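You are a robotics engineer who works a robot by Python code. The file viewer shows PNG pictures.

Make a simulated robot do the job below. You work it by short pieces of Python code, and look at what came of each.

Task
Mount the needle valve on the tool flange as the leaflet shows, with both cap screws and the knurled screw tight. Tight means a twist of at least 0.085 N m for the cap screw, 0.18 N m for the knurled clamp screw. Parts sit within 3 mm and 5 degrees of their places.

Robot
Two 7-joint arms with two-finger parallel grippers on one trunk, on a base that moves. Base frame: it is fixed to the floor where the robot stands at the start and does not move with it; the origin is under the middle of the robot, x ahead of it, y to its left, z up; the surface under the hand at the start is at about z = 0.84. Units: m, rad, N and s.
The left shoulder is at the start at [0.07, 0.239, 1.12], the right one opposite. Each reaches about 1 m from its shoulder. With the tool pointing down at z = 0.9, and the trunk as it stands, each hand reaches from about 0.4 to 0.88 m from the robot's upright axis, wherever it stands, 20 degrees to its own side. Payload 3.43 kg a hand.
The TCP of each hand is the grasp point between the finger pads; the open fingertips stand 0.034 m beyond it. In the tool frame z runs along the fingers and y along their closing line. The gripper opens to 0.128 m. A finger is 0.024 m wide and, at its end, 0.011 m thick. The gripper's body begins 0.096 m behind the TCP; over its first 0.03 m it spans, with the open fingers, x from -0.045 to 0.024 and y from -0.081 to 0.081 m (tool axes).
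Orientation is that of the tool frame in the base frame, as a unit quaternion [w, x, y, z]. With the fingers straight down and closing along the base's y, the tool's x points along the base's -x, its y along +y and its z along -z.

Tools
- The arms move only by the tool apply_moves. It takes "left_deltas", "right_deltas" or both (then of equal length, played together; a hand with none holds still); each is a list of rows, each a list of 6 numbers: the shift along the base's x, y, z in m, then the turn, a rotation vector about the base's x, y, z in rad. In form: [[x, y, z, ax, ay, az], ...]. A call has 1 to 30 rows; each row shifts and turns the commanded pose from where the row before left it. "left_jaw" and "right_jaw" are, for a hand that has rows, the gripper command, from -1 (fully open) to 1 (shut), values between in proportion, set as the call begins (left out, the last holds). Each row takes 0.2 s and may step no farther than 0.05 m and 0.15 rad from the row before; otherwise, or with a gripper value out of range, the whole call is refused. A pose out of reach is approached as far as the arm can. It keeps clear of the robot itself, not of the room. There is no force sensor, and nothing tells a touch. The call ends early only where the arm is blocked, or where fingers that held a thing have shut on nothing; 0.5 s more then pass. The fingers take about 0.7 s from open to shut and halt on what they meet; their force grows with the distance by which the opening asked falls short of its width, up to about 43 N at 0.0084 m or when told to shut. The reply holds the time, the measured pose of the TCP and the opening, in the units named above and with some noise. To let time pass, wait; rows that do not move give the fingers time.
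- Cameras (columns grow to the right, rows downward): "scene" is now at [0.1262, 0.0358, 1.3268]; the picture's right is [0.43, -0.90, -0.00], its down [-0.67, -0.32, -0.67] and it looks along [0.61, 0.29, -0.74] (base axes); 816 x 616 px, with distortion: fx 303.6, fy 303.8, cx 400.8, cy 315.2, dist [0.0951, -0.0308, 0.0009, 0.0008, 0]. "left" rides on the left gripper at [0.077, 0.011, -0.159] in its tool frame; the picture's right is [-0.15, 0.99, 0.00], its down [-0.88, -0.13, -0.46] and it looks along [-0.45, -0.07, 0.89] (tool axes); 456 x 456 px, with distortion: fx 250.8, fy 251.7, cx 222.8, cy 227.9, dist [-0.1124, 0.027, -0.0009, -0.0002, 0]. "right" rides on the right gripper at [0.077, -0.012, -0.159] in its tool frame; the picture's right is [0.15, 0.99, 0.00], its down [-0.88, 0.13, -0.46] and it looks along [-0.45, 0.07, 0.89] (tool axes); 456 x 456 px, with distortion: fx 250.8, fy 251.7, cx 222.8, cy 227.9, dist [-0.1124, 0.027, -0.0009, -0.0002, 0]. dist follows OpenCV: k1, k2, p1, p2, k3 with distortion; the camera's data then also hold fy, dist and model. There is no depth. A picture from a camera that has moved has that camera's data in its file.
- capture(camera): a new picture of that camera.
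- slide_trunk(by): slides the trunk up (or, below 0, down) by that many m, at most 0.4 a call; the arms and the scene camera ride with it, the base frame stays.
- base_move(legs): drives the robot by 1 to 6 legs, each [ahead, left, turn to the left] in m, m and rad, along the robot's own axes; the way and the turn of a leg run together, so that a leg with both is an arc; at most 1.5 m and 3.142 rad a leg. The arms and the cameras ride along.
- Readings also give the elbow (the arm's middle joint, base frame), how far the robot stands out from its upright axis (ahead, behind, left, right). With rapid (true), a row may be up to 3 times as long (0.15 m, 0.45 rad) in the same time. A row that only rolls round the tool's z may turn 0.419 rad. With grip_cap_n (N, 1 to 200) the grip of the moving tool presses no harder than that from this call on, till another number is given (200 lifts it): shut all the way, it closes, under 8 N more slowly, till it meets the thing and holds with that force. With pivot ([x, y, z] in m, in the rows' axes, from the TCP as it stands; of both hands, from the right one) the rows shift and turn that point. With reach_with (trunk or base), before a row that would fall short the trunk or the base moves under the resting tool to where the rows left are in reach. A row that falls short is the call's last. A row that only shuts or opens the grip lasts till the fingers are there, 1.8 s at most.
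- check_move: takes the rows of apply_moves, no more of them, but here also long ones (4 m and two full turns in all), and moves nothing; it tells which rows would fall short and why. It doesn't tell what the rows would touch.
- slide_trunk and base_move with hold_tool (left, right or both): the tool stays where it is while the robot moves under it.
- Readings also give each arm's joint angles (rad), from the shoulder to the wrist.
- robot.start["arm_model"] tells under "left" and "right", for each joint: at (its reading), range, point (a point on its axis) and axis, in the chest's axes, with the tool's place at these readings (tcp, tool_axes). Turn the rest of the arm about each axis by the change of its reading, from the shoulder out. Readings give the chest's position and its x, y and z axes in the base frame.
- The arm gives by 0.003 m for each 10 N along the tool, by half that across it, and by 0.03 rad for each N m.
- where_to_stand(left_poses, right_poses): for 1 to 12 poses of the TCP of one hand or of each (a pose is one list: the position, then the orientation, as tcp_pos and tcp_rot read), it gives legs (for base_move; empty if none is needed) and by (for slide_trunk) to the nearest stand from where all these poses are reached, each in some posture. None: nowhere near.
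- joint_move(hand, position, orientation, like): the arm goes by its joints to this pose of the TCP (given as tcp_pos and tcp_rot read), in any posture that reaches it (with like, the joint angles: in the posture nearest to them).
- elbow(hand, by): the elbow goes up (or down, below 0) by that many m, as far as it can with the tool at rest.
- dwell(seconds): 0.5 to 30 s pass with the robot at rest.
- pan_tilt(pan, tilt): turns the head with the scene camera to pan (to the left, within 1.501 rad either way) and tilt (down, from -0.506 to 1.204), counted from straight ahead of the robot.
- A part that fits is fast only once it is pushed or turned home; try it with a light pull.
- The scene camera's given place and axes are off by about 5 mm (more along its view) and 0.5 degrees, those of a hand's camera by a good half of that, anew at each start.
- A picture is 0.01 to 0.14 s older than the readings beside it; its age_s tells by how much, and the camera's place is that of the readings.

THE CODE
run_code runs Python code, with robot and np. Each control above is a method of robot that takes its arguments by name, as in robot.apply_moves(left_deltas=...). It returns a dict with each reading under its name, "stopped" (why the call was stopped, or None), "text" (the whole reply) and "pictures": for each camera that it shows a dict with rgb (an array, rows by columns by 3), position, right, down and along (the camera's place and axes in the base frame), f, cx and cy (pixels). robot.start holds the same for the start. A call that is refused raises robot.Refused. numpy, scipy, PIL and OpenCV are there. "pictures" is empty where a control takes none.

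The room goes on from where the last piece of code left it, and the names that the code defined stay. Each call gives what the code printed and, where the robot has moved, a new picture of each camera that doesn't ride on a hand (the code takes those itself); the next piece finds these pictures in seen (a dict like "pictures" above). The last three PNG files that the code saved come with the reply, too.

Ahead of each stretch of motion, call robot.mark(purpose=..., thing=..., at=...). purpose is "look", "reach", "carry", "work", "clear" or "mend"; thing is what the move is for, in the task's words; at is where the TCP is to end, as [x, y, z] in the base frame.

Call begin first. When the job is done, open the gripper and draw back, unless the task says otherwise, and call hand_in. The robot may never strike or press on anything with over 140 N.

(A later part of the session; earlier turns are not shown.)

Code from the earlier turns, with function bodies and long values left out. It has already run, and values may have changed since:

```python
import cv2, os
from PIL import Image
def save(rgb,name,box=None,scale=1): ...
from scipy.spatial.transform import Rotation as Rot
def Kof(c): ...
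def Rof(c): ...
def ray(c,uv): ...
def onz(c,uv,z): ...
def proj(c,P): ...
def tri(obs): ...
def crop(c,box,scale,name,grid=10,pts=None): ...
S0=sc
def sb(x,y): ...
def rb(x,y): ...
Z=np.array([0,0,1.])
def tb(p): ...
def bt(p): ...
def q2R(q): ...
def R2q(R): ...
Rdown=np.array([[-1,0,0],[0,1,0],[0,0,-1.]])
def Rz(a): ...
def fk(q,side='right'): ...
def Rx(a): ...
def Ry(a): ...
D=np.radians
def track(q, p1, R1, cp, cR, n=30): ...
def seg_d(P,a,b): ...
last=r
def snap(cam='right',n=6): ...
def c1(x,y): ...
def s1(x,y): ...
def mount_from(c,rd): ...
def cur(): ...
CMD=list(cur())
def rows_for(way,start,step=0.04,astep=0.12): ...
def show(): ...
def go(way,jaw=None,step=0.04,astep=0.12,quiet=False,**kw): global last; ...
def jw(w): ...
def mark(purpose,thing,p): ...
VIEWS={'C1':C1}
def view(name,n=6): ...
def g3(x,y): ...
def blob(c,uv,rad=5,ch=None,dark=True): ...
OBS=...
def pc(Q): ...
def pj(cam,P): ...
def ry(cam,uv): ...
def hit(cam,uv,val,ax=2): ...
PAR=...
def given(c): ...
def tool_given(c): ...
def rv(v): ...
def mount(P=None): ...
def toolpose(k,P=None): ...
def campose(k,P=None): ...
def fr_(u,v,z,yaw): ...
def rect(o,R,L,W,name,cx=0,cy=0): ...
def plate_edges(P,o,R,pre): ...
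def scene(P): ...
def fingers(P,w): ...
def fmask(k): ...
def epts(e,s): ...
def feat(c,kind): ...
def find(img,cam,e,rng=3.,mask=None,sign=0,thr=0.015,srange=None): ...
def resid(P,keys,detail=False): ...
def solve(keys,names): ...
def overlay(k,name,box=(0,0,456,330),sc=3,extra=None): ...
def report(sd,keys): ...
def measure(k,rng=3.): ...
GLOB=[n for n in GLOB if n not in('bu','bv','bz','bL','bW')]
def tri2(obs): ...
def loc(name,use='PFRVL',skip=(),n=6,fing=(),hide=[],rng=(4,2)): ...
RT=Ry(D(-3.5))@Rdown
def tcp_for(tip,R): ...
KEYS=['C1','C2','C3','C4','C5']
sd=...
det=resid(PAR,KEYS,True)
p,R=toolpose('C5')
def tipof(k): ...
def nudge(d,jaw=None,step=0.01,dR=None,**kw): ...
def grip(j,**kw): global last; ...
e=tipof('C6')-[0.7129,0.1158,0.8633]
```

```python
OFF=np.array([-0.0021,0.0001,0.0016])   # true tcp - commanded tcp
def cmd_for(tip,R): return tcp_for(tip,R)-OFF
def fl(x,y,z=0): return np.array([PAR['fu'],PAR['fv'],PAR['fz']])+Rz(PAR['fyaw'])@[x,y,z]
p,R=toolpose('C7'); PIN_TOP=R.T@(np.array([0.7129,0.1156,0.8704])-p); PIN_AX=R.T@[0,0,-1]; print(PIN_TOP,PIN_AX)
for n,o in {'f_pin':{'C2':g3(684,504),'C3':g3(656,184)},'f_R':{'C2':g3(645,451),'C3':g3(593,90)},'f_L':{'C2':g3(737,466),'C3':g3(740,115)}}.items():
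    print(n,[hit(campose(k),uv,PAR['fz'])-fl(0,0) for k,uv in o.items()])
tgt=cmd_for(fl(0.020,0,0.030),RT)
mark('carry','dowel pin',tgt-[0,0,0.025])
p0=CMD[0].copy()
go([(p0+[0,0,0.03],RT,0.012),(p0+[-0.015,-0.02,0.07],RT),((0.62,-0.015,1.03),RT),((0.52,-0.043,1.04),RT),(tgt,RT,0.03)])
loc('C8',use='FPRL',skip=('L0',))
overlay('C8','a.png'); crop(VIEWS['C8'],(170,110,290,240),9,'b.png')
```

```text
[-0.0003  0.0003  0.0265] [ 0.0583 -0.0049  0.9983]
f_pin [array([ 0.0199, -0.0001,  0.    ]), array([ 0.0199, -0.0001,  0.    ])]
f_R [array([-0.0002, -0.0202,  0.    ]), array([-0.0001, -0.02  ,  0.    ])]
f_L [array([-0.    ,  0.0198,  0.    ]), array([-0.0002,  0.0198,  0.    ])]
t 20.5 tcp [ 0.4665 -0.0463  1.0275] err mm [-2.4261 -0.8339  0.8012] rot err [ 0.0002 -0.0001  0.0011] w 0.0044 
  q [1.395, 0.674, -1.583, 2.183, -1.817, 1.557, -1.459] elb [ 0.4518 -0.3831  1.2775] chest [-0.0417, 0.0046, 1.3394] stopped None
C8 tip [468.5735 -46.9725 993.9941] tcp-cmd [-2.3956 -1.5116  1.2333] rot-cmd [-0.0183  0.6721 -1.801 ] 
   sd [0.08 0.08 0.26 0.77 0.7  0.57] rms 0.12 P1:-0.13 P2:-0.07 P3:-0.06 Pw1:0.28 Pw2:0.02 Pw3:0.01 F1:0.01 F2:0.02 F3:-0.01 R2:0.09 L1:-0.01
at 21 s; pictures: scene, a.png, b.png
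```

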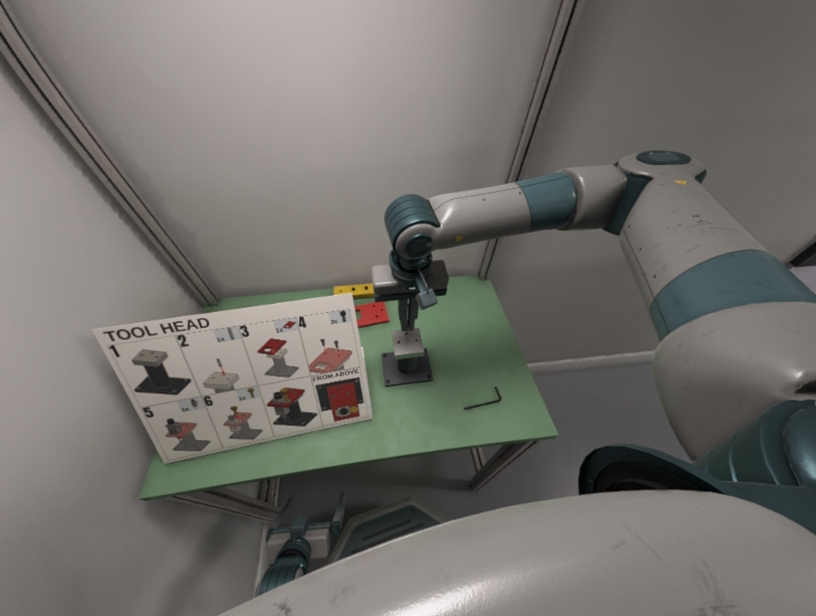

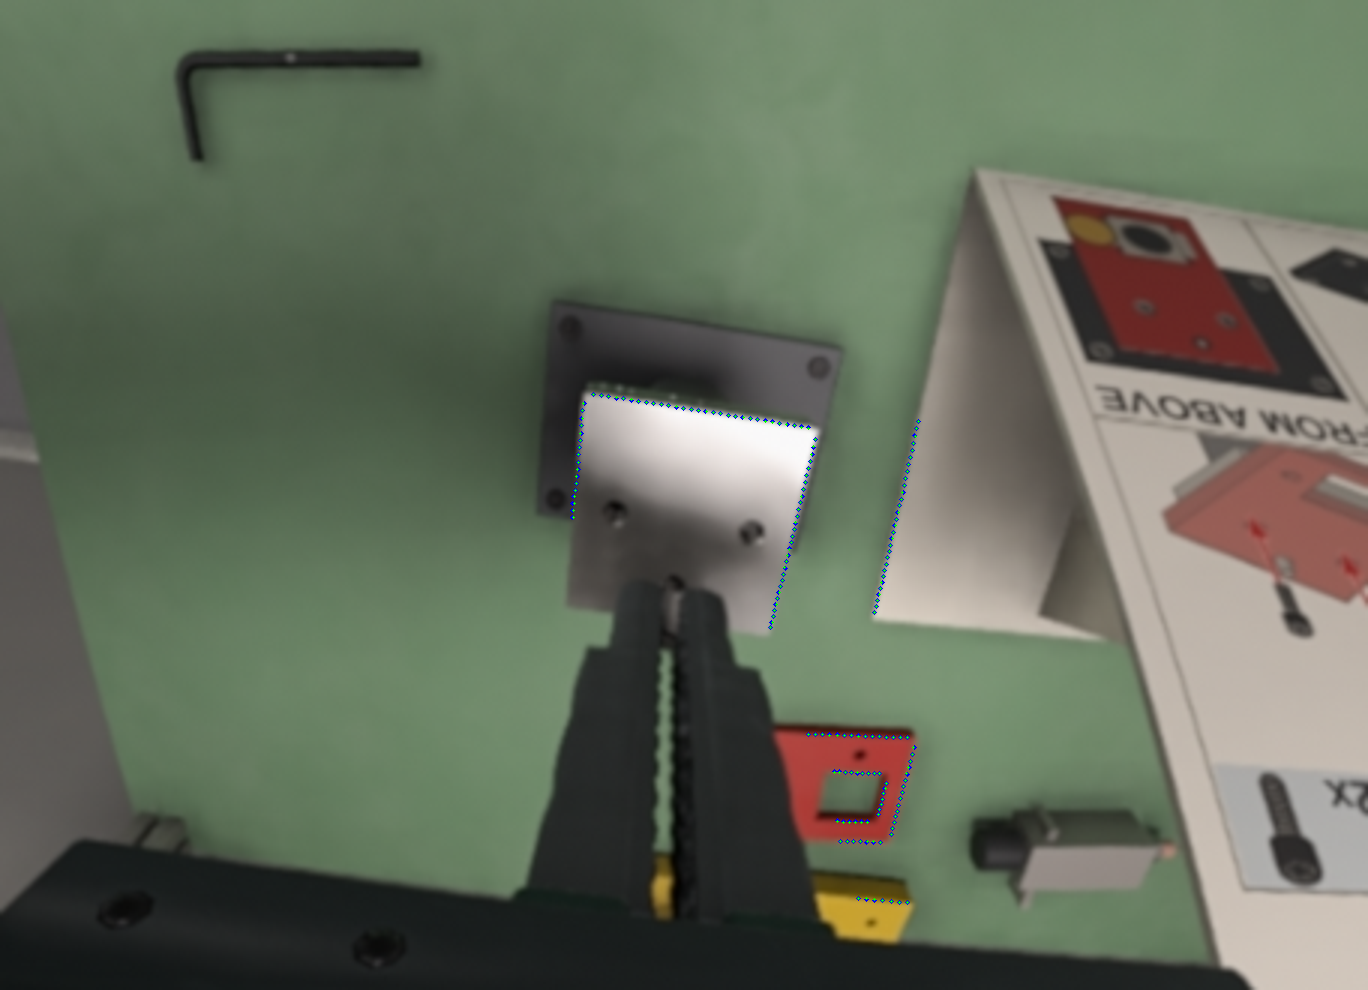

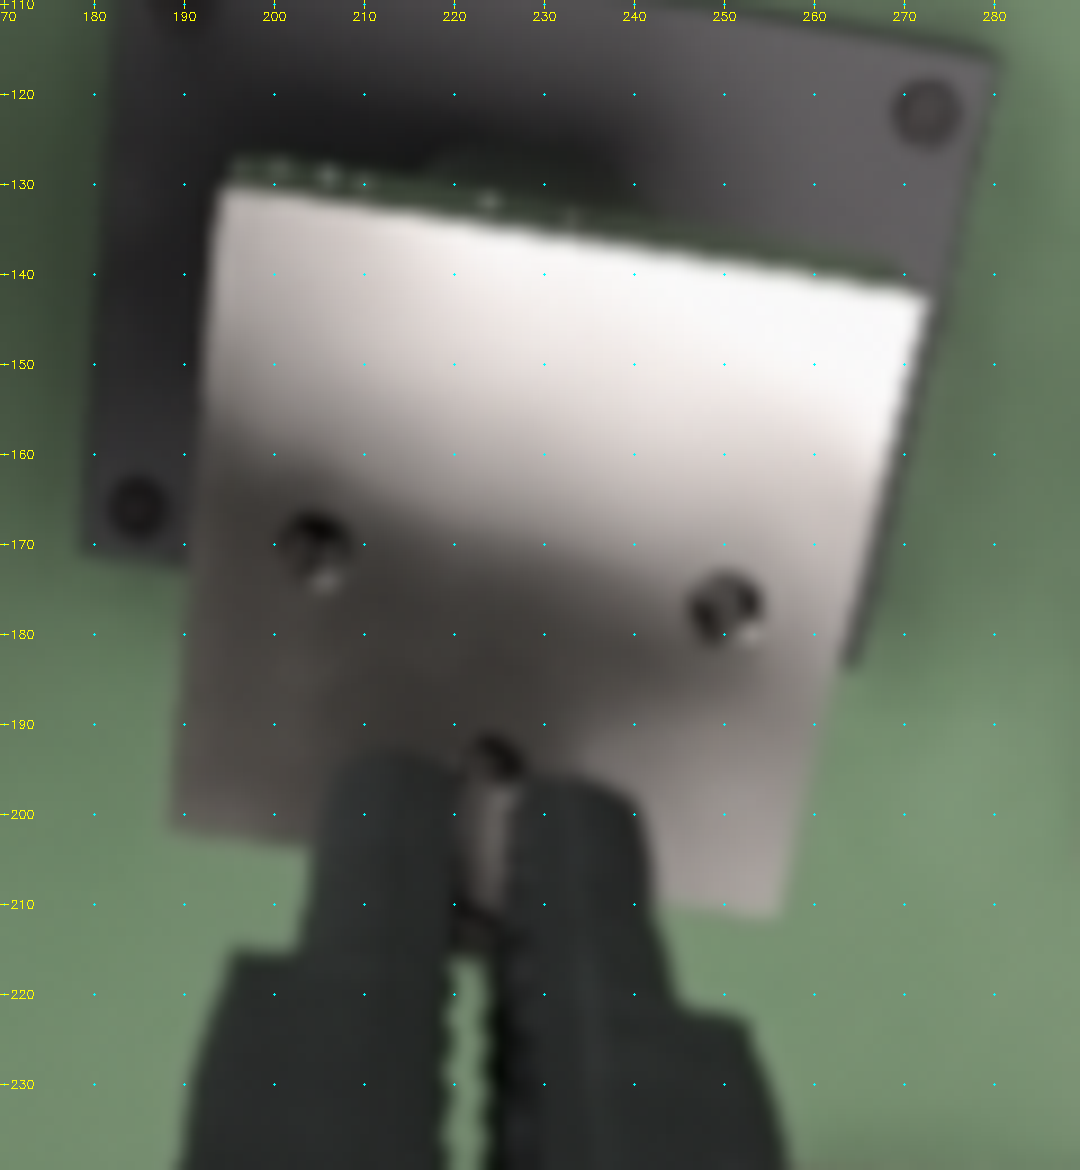

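```python
def circ(c,ax,r,n=24):
    ax=np.array(ax,float); ax/=np.linalg.norm(ax); a=np.cross(ax,[0.3,1,0.1]); a/=np.linalg.norm(a); b=np.cross(ax,a); t=np.arange(n)*2*np.pi/n
    return c+r*(np.cos(t)[:,None]*a+np.sin(t)[:,None]*b)
for L in (0,0.016,0.02,0.024,0.028): q=pj(mount(),circ(PIN_TOP+L*PIN_AX,PIN_AX,0.003)); print(L,q.min(0),q.max(0))
cam=campose('C8')
ex=np.concatenate([pj(cam,circ(fl(*h),Z,0.0037,12)) for h in [(0.02,0),(0,0.02),(0,-0.02)]])
def bright(c,g=0.6): d=dict(c); d['rgb']=255*(c['rgb']/255.)**g; return d
def draw(k,name,box,sc,pts=None,g=0.7,gain=1.):
    c=VIEWS[k] if isinstance(k,str) else k; d=dict(c); d['rgb']=np.clip(255*gain*(c['rgb']/255.)**g,0,255); crop(d,box,sc,name,10 if sc>5 else 50); im=np.array(Image.open(name))
    if pts is not None:
        for p in np.array(pts).reshape(-1,2): cv2.circle(im,(int((p[0]-box[0]+.5)*sc),int((p[1]-box[1]+.5)*sc)),1,(255,0,255),-1)
    Image.fromarray(im).save(name)
draw('C8','a.png',(190,155,265,225),14,ex,0.8,1.5)
```

```text
0 [218.3222 209.6882] [225.9649 216.4993]
0.016 [218.7182 200.9877] [225.854  207.4697]
0.02 [218.8093 198.9922] [225.8284 205.3955]
0.024 [218.8975 197.0618] [225.8036 203.3878]
0.028 [218.9829 195.1934] [225.7795 201.4434]
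at 21 s; pictures: a.png
```

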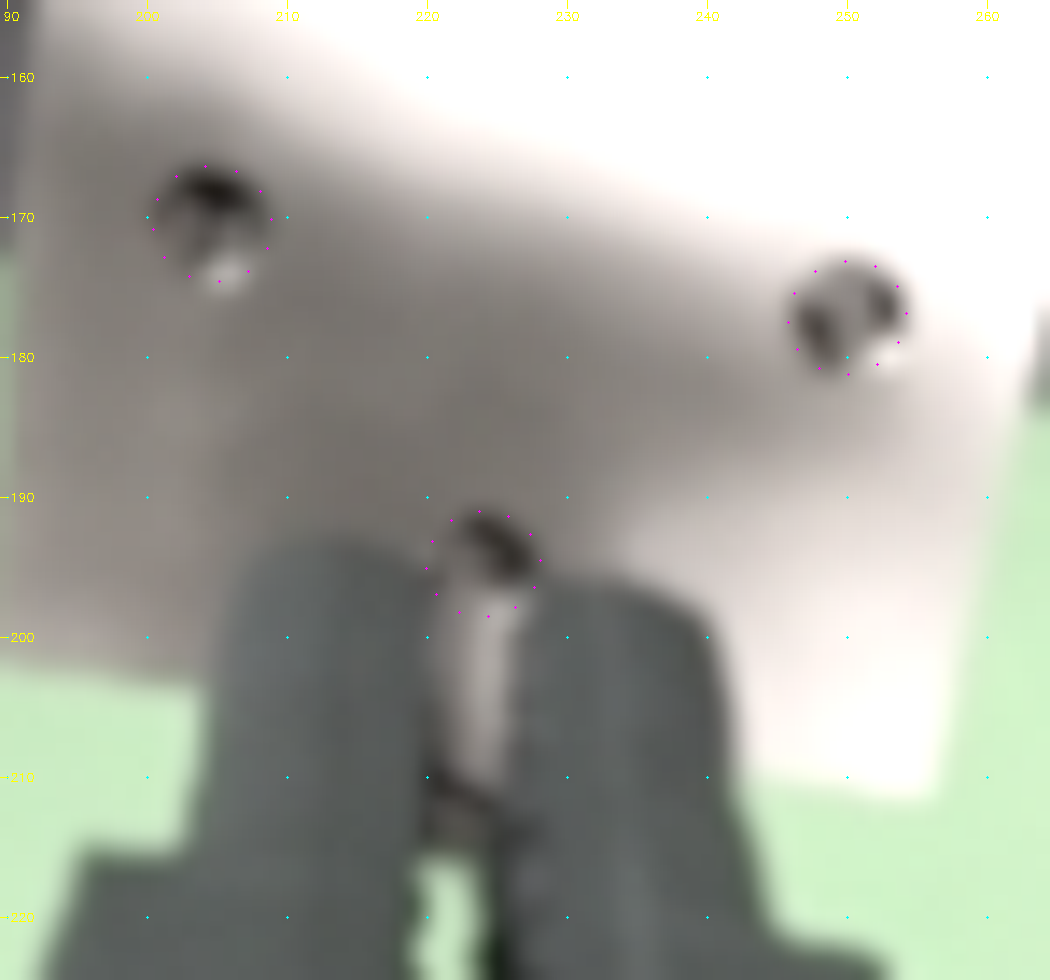

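```python
PIN_TIP=PIN_TOP+0.022*PIN_AX; PIN_TIP[1]=0.0001
def held(k,pt): p,R=toolpose(k); return p+R@pt
nudge(fl(0.02,0,0.004)-held('C8',PIN_TIP))
loc('C9',use='FPRL',skip=('L0',)); print('pin tip - hole',(held('C9',PIN_TIP)-fl(0.02,0))*1e3)
draw('C9','a.png',(190,155,265,225),14,None,0.8,1.5)
```

```text
t 21.3 tcp [ 0.4676 -0.0438  1.0164] err mm [-1.7541  0.1121  0.8817] rot err [-0.001   0.0042  0.001 ] w 0.0044 
  q [1.375, 0.668, -1.593, 2.173, -1.84, 1.548, -1.463] elb [ 0.4556 -0.3842  1.2704] chest [-0.0417, 0.0046, 1.3395] stopped None
C9 tip [469.3047 -44.9752 982.9086] tcp-cmd [-2.065  -0.9884  1.3307] rot-cmd [-1.2618  1.852  -1.6777] 
   sd [0.08 0.08 0.24 0.77 0.73 0.61] rms 0.20 P1:-0.25 P2:-0.15 P3:-0.04 Pw1:0.31 Pw2:0.11 Pw3:0.02 F1:0.06 F2:0.02 F3:-0.02 L1:-0.02
pin tip - hole [0.2734 0.4633 4.0951]
at 21 s; pictures: scene, a.png
```

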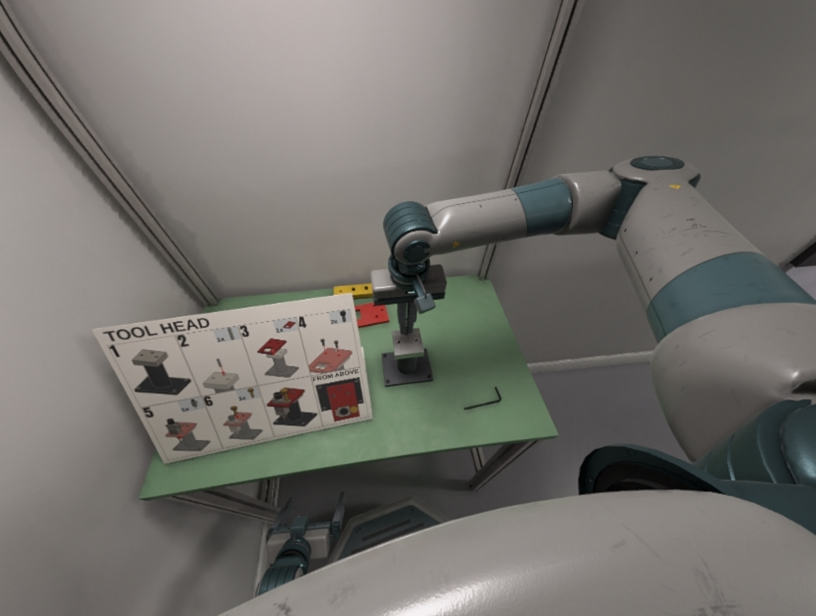

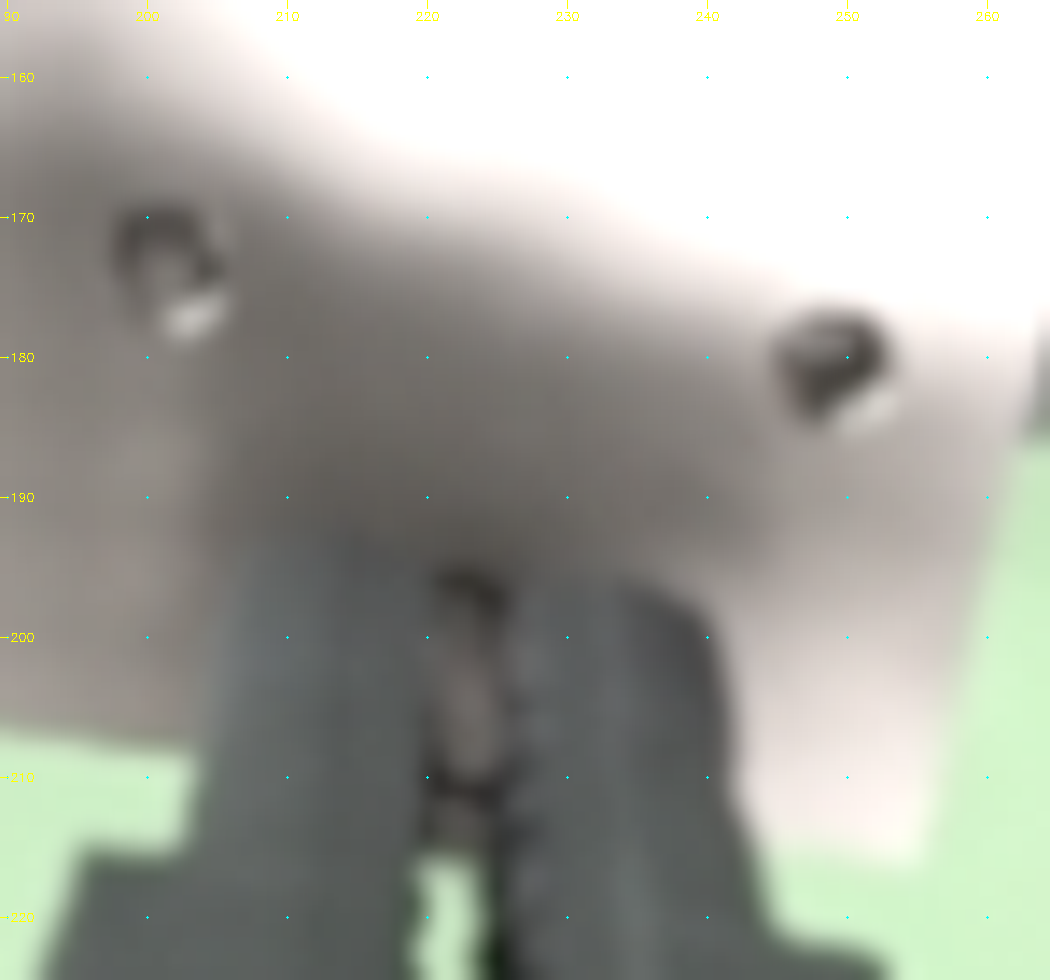

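```python
mark('work','dowel pin',CMD[0]-[0,0,0.015])
p0=CMD[0].copy()
go([(p0+[-0.0002,-0.0003,-0.002],RT),(p0+[-0.0002,-0.0003,-0.010],RT,0.003)])
loc('C10',use='FPRL',skip=('L0',)); print('pin tip - hole',(held('C10',PIN_TIP)-fl(0.02,0))*1e3)
draw('C10','a.png',(190,155,265,225),14,None,0.8,1.5)
```

```text
t 22.5 tcp [ 0.4673 -0.0447  1.0065] err mm [-1.8941 -0.4211  0.9817] rot err [-0.001   0.0042  0.001 ] w 0.0044 
  q [1.36, 0.668, -1.602, 2.166, -1.862, 1.536, -1.466] elb [ 0.4527 -0.3818  1.2639] chest [-0.0418, 0.0046, 1.3394] stopped None
C10 tip [469.0707 -45.2998 973.1242] tcp-cmd [-2.1698 -1.0643  1.542 ] rot-cmd [ 0.2574 -0.2296 -1.7791] 
   sd [0.07 0.07 0.23 0.79 0.64 0.56] rms 0.19 P1:-0.29 P2:-0.14 P3:-0.04 Pw1:0.32 Pw2:0.13 Pw3:0.00 F1:0.09 F2:0.02 F3:-0.02 L1:0.02
pin tip - hole [ 0.0695  0.1607 -5.6895]
at 22 s; pictures: scene, a.png
```

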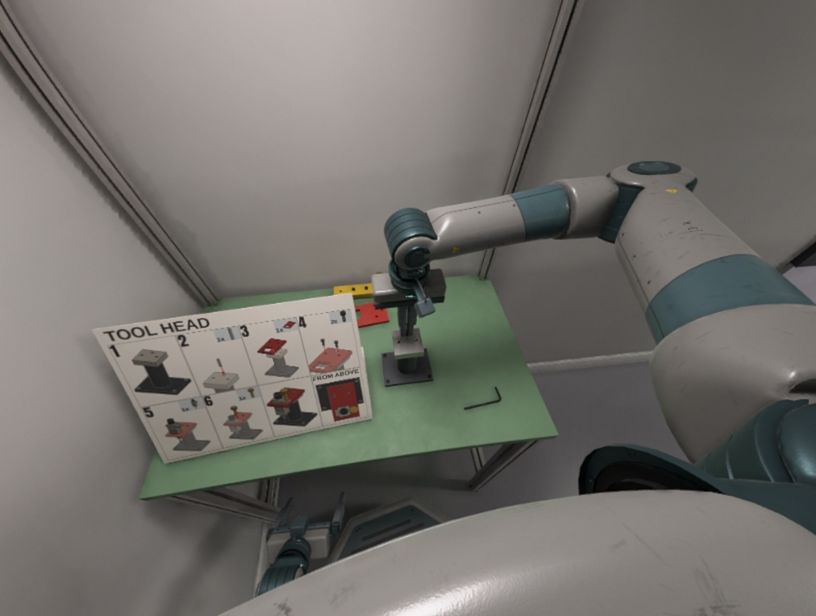

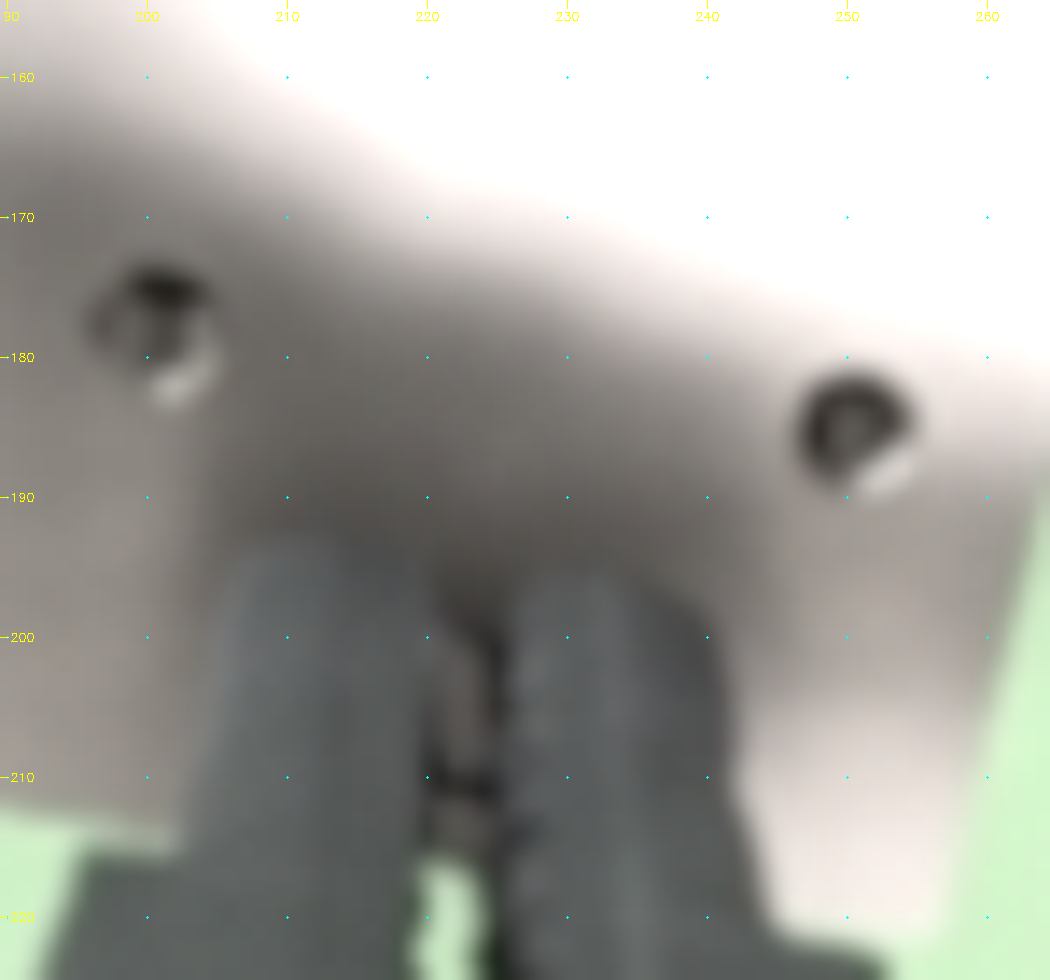

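```python
nudge([0,0,-0.0072],step=0.0025)
loc('C11',use='FPRL',skip=('L0',)); print('pin tip - hole',(held('C11',PIN_TIP)-fl(0.02,0))*1e3)
draw('C11','a.png',(190,155,265,225),14,None,0.8,1.5)
```

```text
t 23.2 tcp [ 0.467  -0.045   1.0065] err mm [-2.1378 -0.7537  8.1817] rot err [-0.0002 -0.0021  0.001 ] w 0.0044 
  q [1.356, 0.668, -1.604, 2.164, -1.868, 1.536, -1.466] elb [ 0.452  -0.3821  1.2612] chest [-0.0419, 0.0043, 1.3395] stopped None
C11 tip [469.017  -45.2422 972.2517] tcp-cmd [-2.2933 -0.9833  7.8651] rot-cmd [-0.4436 -2.2896 -1.5202] 
   sd [0.07 0.07 0.22 0.75 0.68 0.58] rms 0.22 P1:-0.27 P2:-0.15 P3:-0.07 Pw1:0.24 Pw2:0.12 Pw3:-0.02 F1:0.10 F2:0.03 F3:-0.05 L1:-0.01
pin tip - hole [ 0.0456  0.2081 -6.5623]
at 23 s; pictures: scene, a.png
```

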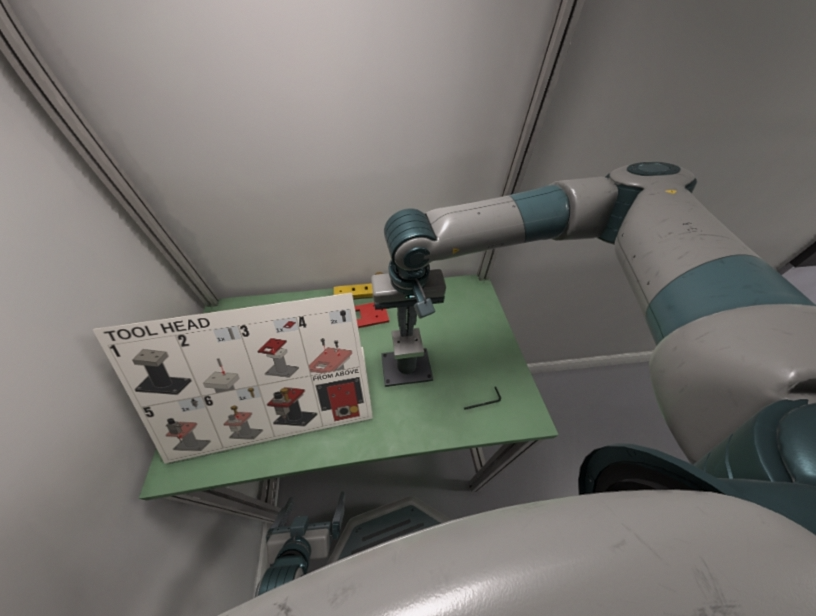

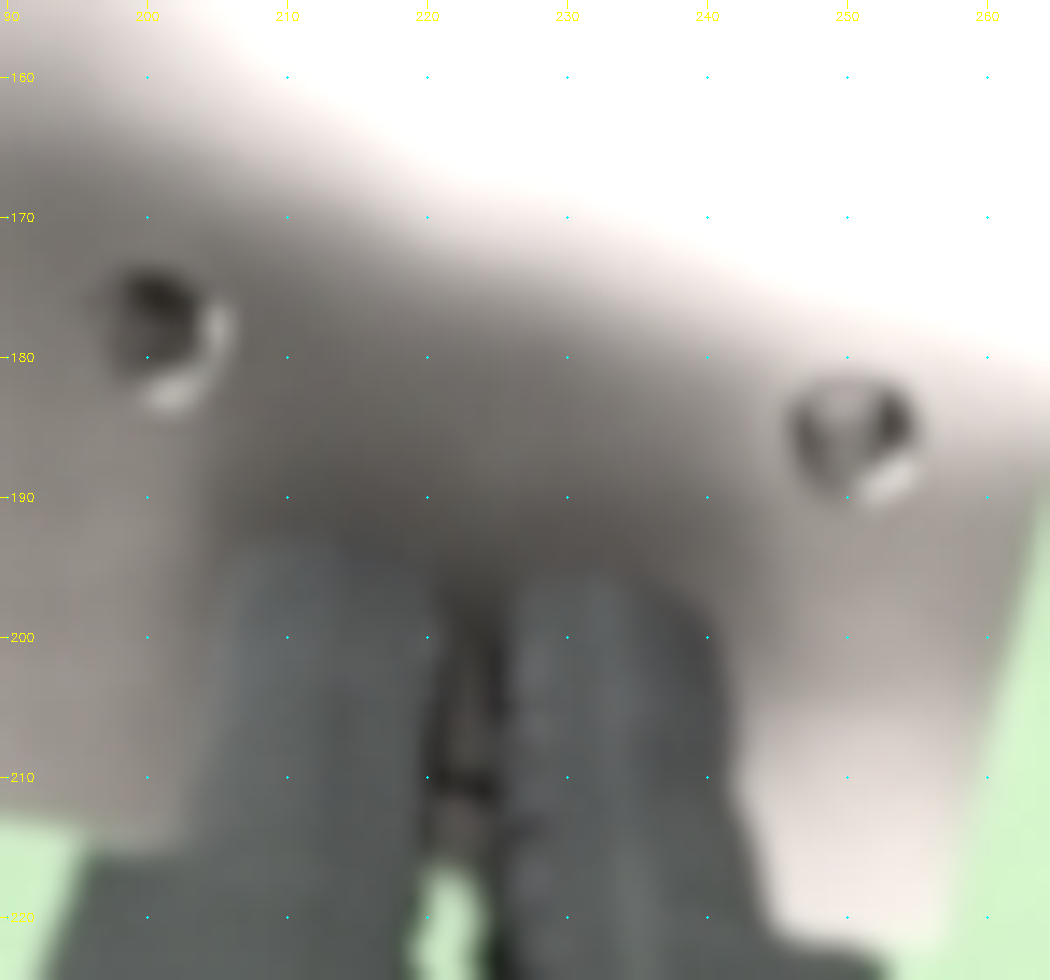

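```python
print('top corner',*tri2({'C1':c1(1204,229),'C2':g3(1032,721)}))
b1,e=tri2({'C1':c1(1048,738),'C2':g3(897,227),'C8':g3(976,168)}); print(b1,e)
f1,e=tri2({'C1':c1(1024,467),'C2':g3(1069,451),'C8':g3(1257,528)}); print(f1,e)
f2,e=tri2({'C1':c1(974,438),'C2':g3(1133,472),'C8':g3(1351,566)}); print(f2,e)
f3,e=tri2({'C1':c1(992,681),'C2':g3(976,267),'C8':g3(1091,230)}); print(f3,e)
lx=-(Rz(PAR['lyaw'])@[0,1,0]); ly=(f3-f1); ly-=lx*(ly@lx); ly/=np.linalg.norm(ly); print(ly)
def rectify(k,x0,x1,y0,y1,res=0.0002):
    xs,ys=np.meshgrid(np.arange(x0,x1,res),np.arange(y0,y1,res)); P=f1+xs[...,None]*lx+ys[...,None]*ly
    uv=pj(campose(k),P).astype(np.float32); return cv2.remap(VIEWS[k]['rgb'].astype(np.float32),uv[...,0],uv[...,1],cv2.INTER_CUBIC)
im=np.concatenate([rectify(k,-0.10,0.04,-0.09,0.17,0.00025) for k in ('C8','C11','C2')],1)
save(np.clip(im*1.2,0,255),'a.png')
draw(S0,'b.png',(280,285,360,350),16,None,0.9,1.2)
draw(S0,'c.png',(130,290,210,350),16,None,0.9,1.2)
```

```text
top corner [0.4807 0.0582 1.1059] [array([0.  , 0.08]), array([-0.03, -0.12])]
[0.3315 0.0491 0.8442] [array([0.  , 0.05]), array([ 0.15, -0.29]), array([-0.25,  0.32])]
[0.4145 0.1002 0.9961] [array([-0.  , -0.03]), array([ 0.16, -0.2 ]), array([-0.28,  0.35])]
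[0.417  0.1246 1.0047] [array([-0.03, -0.11]), array([0.04, 0.2 ]), array([ 0.04, -0.06])]
[0.3457 0.0869 0.8733] [array([-0.02,  0.13]), array([ 0.37, -0.04]), array([-0.5 , -0.22])]
[-0.4918 -0.0338 -0.8701]
at 23 s; pictures: a.png, b.png, c.png
```

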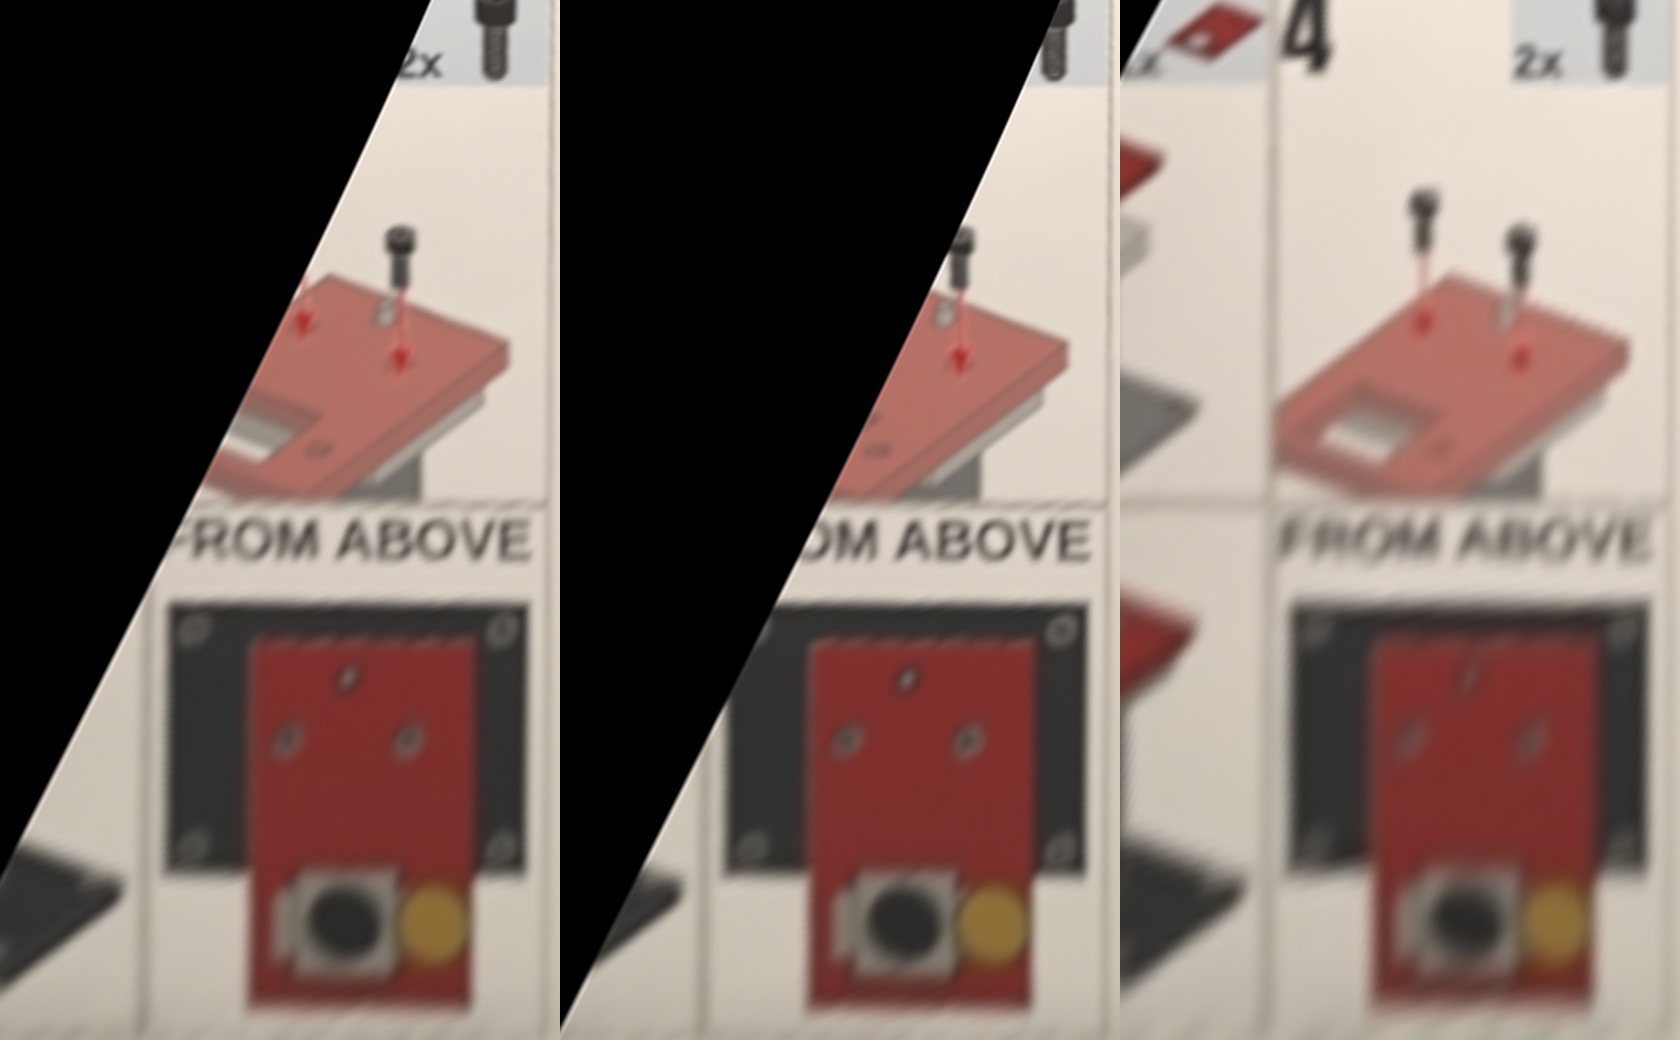

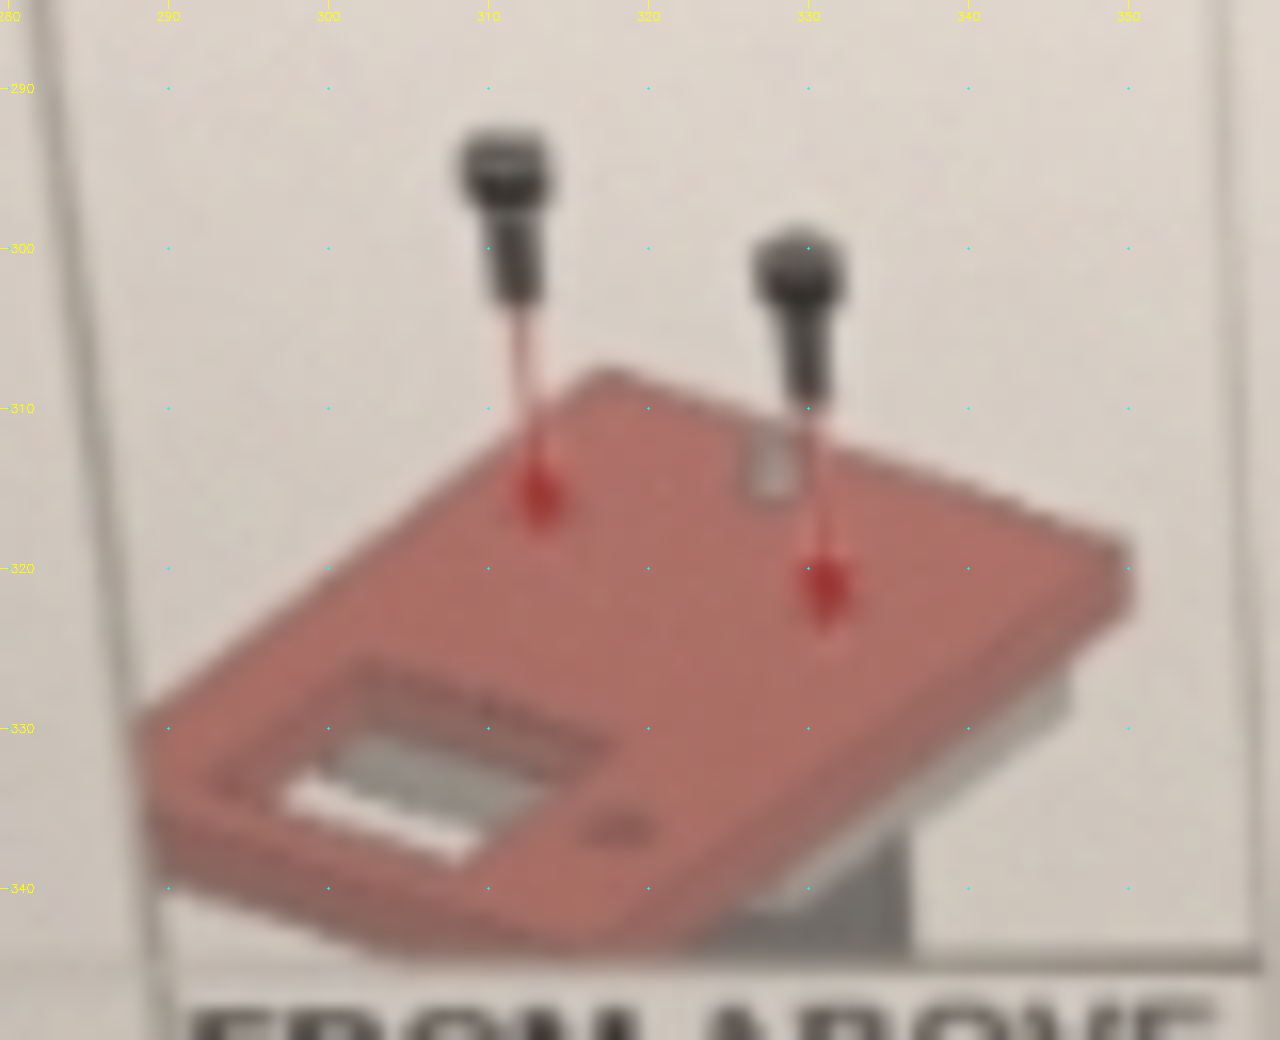

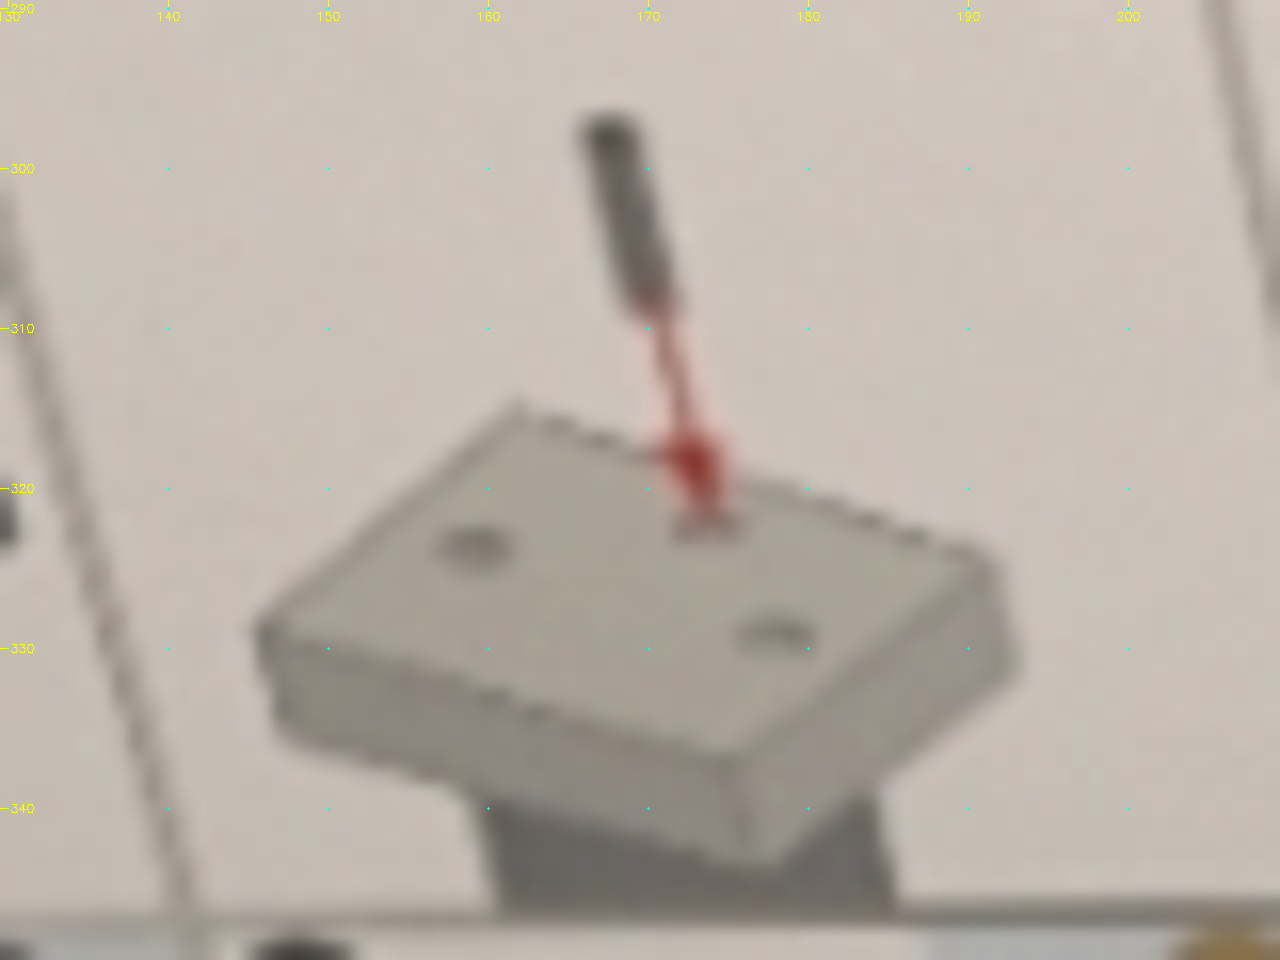

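```python
nudge([0,0,0.0077],step=0.004)
loc('C12',use='FPRL',skip=('L0',)); print('pin tip - hole',(held('C12',PIN_TIP)-fl(0.02,0))*1e3)
```

```text
t 23.9 tcp [ 0.4672 -0.0451  1.0067] err mm [-1.9527 -0.8293  0.6817] rot err [-0.0013  0.0022 -0.001 ] w 0.0044 
  q [1.358, 0.668, -1.602, 2.164, -1.861, 1.538, -1.466] elb [ 0.452  -0.3821  1.2612] chest [-0.0408, 0.004, 1.3405] stopped None
C12 tip [469.1072 -45.1286 972.1443] tcp-cmd [-2.1132 -0.8473  0.0632] rot-cmd [-1.1272  0.3605 -1.2193] 
   sd [0.07 0.07 0.23 0.79 0.64 0.57] rms 0.22 P1:-0.28 P2:-0.18 P3:-0.04 Pw1:0.20 Pw2:0.14 Pw3:-0.06 F1:0.13 F2:0.02 F3:-0.01 L1:-0.00
pin tip - hole [ 0.0974  0.3118 -6.6695]
at 24 s; pictures: scene
```

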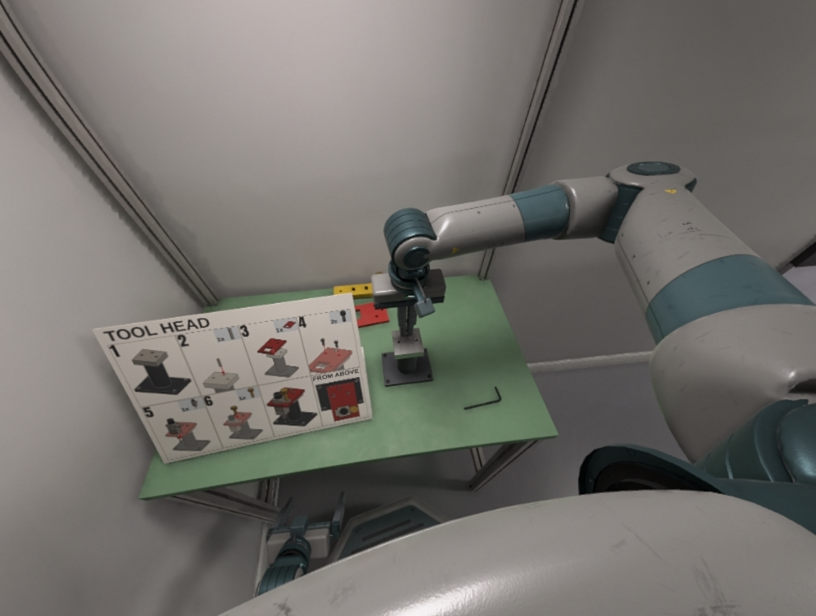

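```python
from scipy.spatial import cKDTree
lv_=Rz(PAR['lyaw'])@[0,1,0]; a_=np.array([0.3315,0.049,0.844]); b_=np.array([0.483,0.058,1.106])
LEAF=np.array([a_+(b_-a_)*s+lv_*t for s in np.linspace(0,1,70) for t in np.arange(0,0.43,0.005)]+
  [(a_+(b_-a_)*s*0.85)*(1-w)+w*np.array([0.523,0.061,0.843])+lv_*0.09 for s in np.linspace(0,1,40) for w in np.linspace(0,1,40)])
LT=cKDTree(LEAF)
def boxpts(x,y,z,d=0.008): return np.array(np.meshgrid(*[np.linspace(a,b,int(np.ceil((b-a)/d))+1) for a,b in (x,y,z)])).reshape(3,-1).T
def handpts(w):
    return np.concatenate([boxpts((-.045,.024),(-.081,.081),(-.15,-.096)),boxpts((.05,.105),(-.033,.009),(-.2,-.148)),boxpts((-.012,.012),(w/2,w/2+.016),(-.096,.034)),boxpts((-.012,.012),(-w/2-.016,-w/2),(-.096,.034))]+[circ(np.array([0,0,z]),Z,0.058) for z in (-.2,-.24,-.28)])
def clear(way,w=0.03,start=None):
    p,R=start or CMD; H=handpts(w); out=[]
    for wp in way:
        p1=np.array(wp[0],float); R1=wp[1]; v=Rot.from_matrix(R1@R.T).as_rotvec(); dl=9;dw=9
        for s in np.linspace(0,1,16):
            Q=p+(p1-p)*s+H@(rv(v*s)@R).T; dl=min(dl,LT.query(Q)[0].min()); dw=min(dw,0.775-Q[:,0].max())
        out.append((round(dl,3),round(dw,3))); p,R=p1,R1
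    print('clearance (leaflet, wall):',[(float(a),float(b)) for a,b in out]); return min(min(o) for o in out)
def pl(x,y,z=0): return np.array([PAR['pu'],PAR['pv'],PAR['pz']])+Rz(PAR['pyaw'])@[x,y,z]
RP=Rz(PAR['pyaw'])@Rdown
p0=CMD[0].copy(); tgt=cmd_for(pl(0.006,0,0.022),RP)
way=[((0.58,-0.02,1.03),Rz(D(-40))@Rdown),(tgt,RP)]
if clear([(p0+[0,0,0.028],RT)]+way,0.094)>0.01:
    mark('clear','dowel pin',p0+[0,0,0.028])
    go([(p0+[0,0,-0.001],RT),(p0+[0,0,-0.001],RT),(p0+[0,0,-0.001],RT),(p0+[0,0,0.028],RT,0.015)],jaw=jw(0.094))
    loc('C13',use='FPRL',skip=('L0',),fing=('Ga0','Ga1','Gb0'))
    mark('reach','adapter plate',tgt-[0,0,0.03])
    go(way)
    loc('C14',use='PRVL',fing=('Ga0','Ga1','Gb0','Gb1'),rng=(6,3,2))
    draw('C13','a.png',(170,110,290,240),9,None,0.8,1.2); overlay('C14','b.png')
```

```text
clearance (leaflet, wall): [(0.021, 0.26), (0.025, 0.108), (0.04, 0.06)]
t 26.0 tcp [ 0.4663 -0.0445  1.035 ] err mm [-2.8955 -0.2285  0.9817] rot err [-0.0001 -0.0021 -0.0009] w 0.0944 
  q [1.4, 0.67, -1.571, 2.187, -1.806, 1.569, -1.454] elb [ 0.4612 -0.3821  1.2796] chest [-0.041, 0.0041, 1.3408] stopped None
C13 tip [ 468.3039  -44.3641 1000.2258] tcp-cmd [-3.0525 -0.1418  0.1363] rot-cmd [ 0.4655 -3.6472  1.1745] 
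   sd [0.08 0.09 0.24 0.74 0.61 0.54] rms 0.30 P0:0.03 P1:-0.16 P3:-0.12 Pw0:0.13 Pw1:0.33 F0:-0.33 F1:0.17 F2:-0.03 F3:0.04 R2:0.09 R3:-0.48 L1:0.03 Ga0:-0.23 Ga1:-0.20 Gb0:0.07
t 29.1 tcp [0.6257 0.0396 0.9045] err mm [-3.4931 -0.5451  0.2237] rot err [-0.0044 -0.0008  0.0004] w 0.0944 
  q [1.218, 0.358, -1.524, 1.368, -1.885, 1.433, -0.483] elb [ 0.4707 -0.2544  1.1982] chest [-0.0417, 0.0057, 1.3403] stopped None
C14 tip [626.3128  39.8782 870.4268] tcp-cmd [-2.7948 -0.0295  0.1494] rot-cmd [-7.0305  3.9888  4.0452] 
   sd [0.16 0.12 0.11 1.52 1.9  0.52] rms 0.46 P2:0.82 Pw0:0.01 R0:0.23 R1:0.38 R2:0.06 R3:0.05 V2:0.84 L0:-0.21 L1:0.15 Ga0:-0.25 Ga1:-0.20 Gb1:-0.10
at 29 s; pictures: scene, a.png, b.png
```

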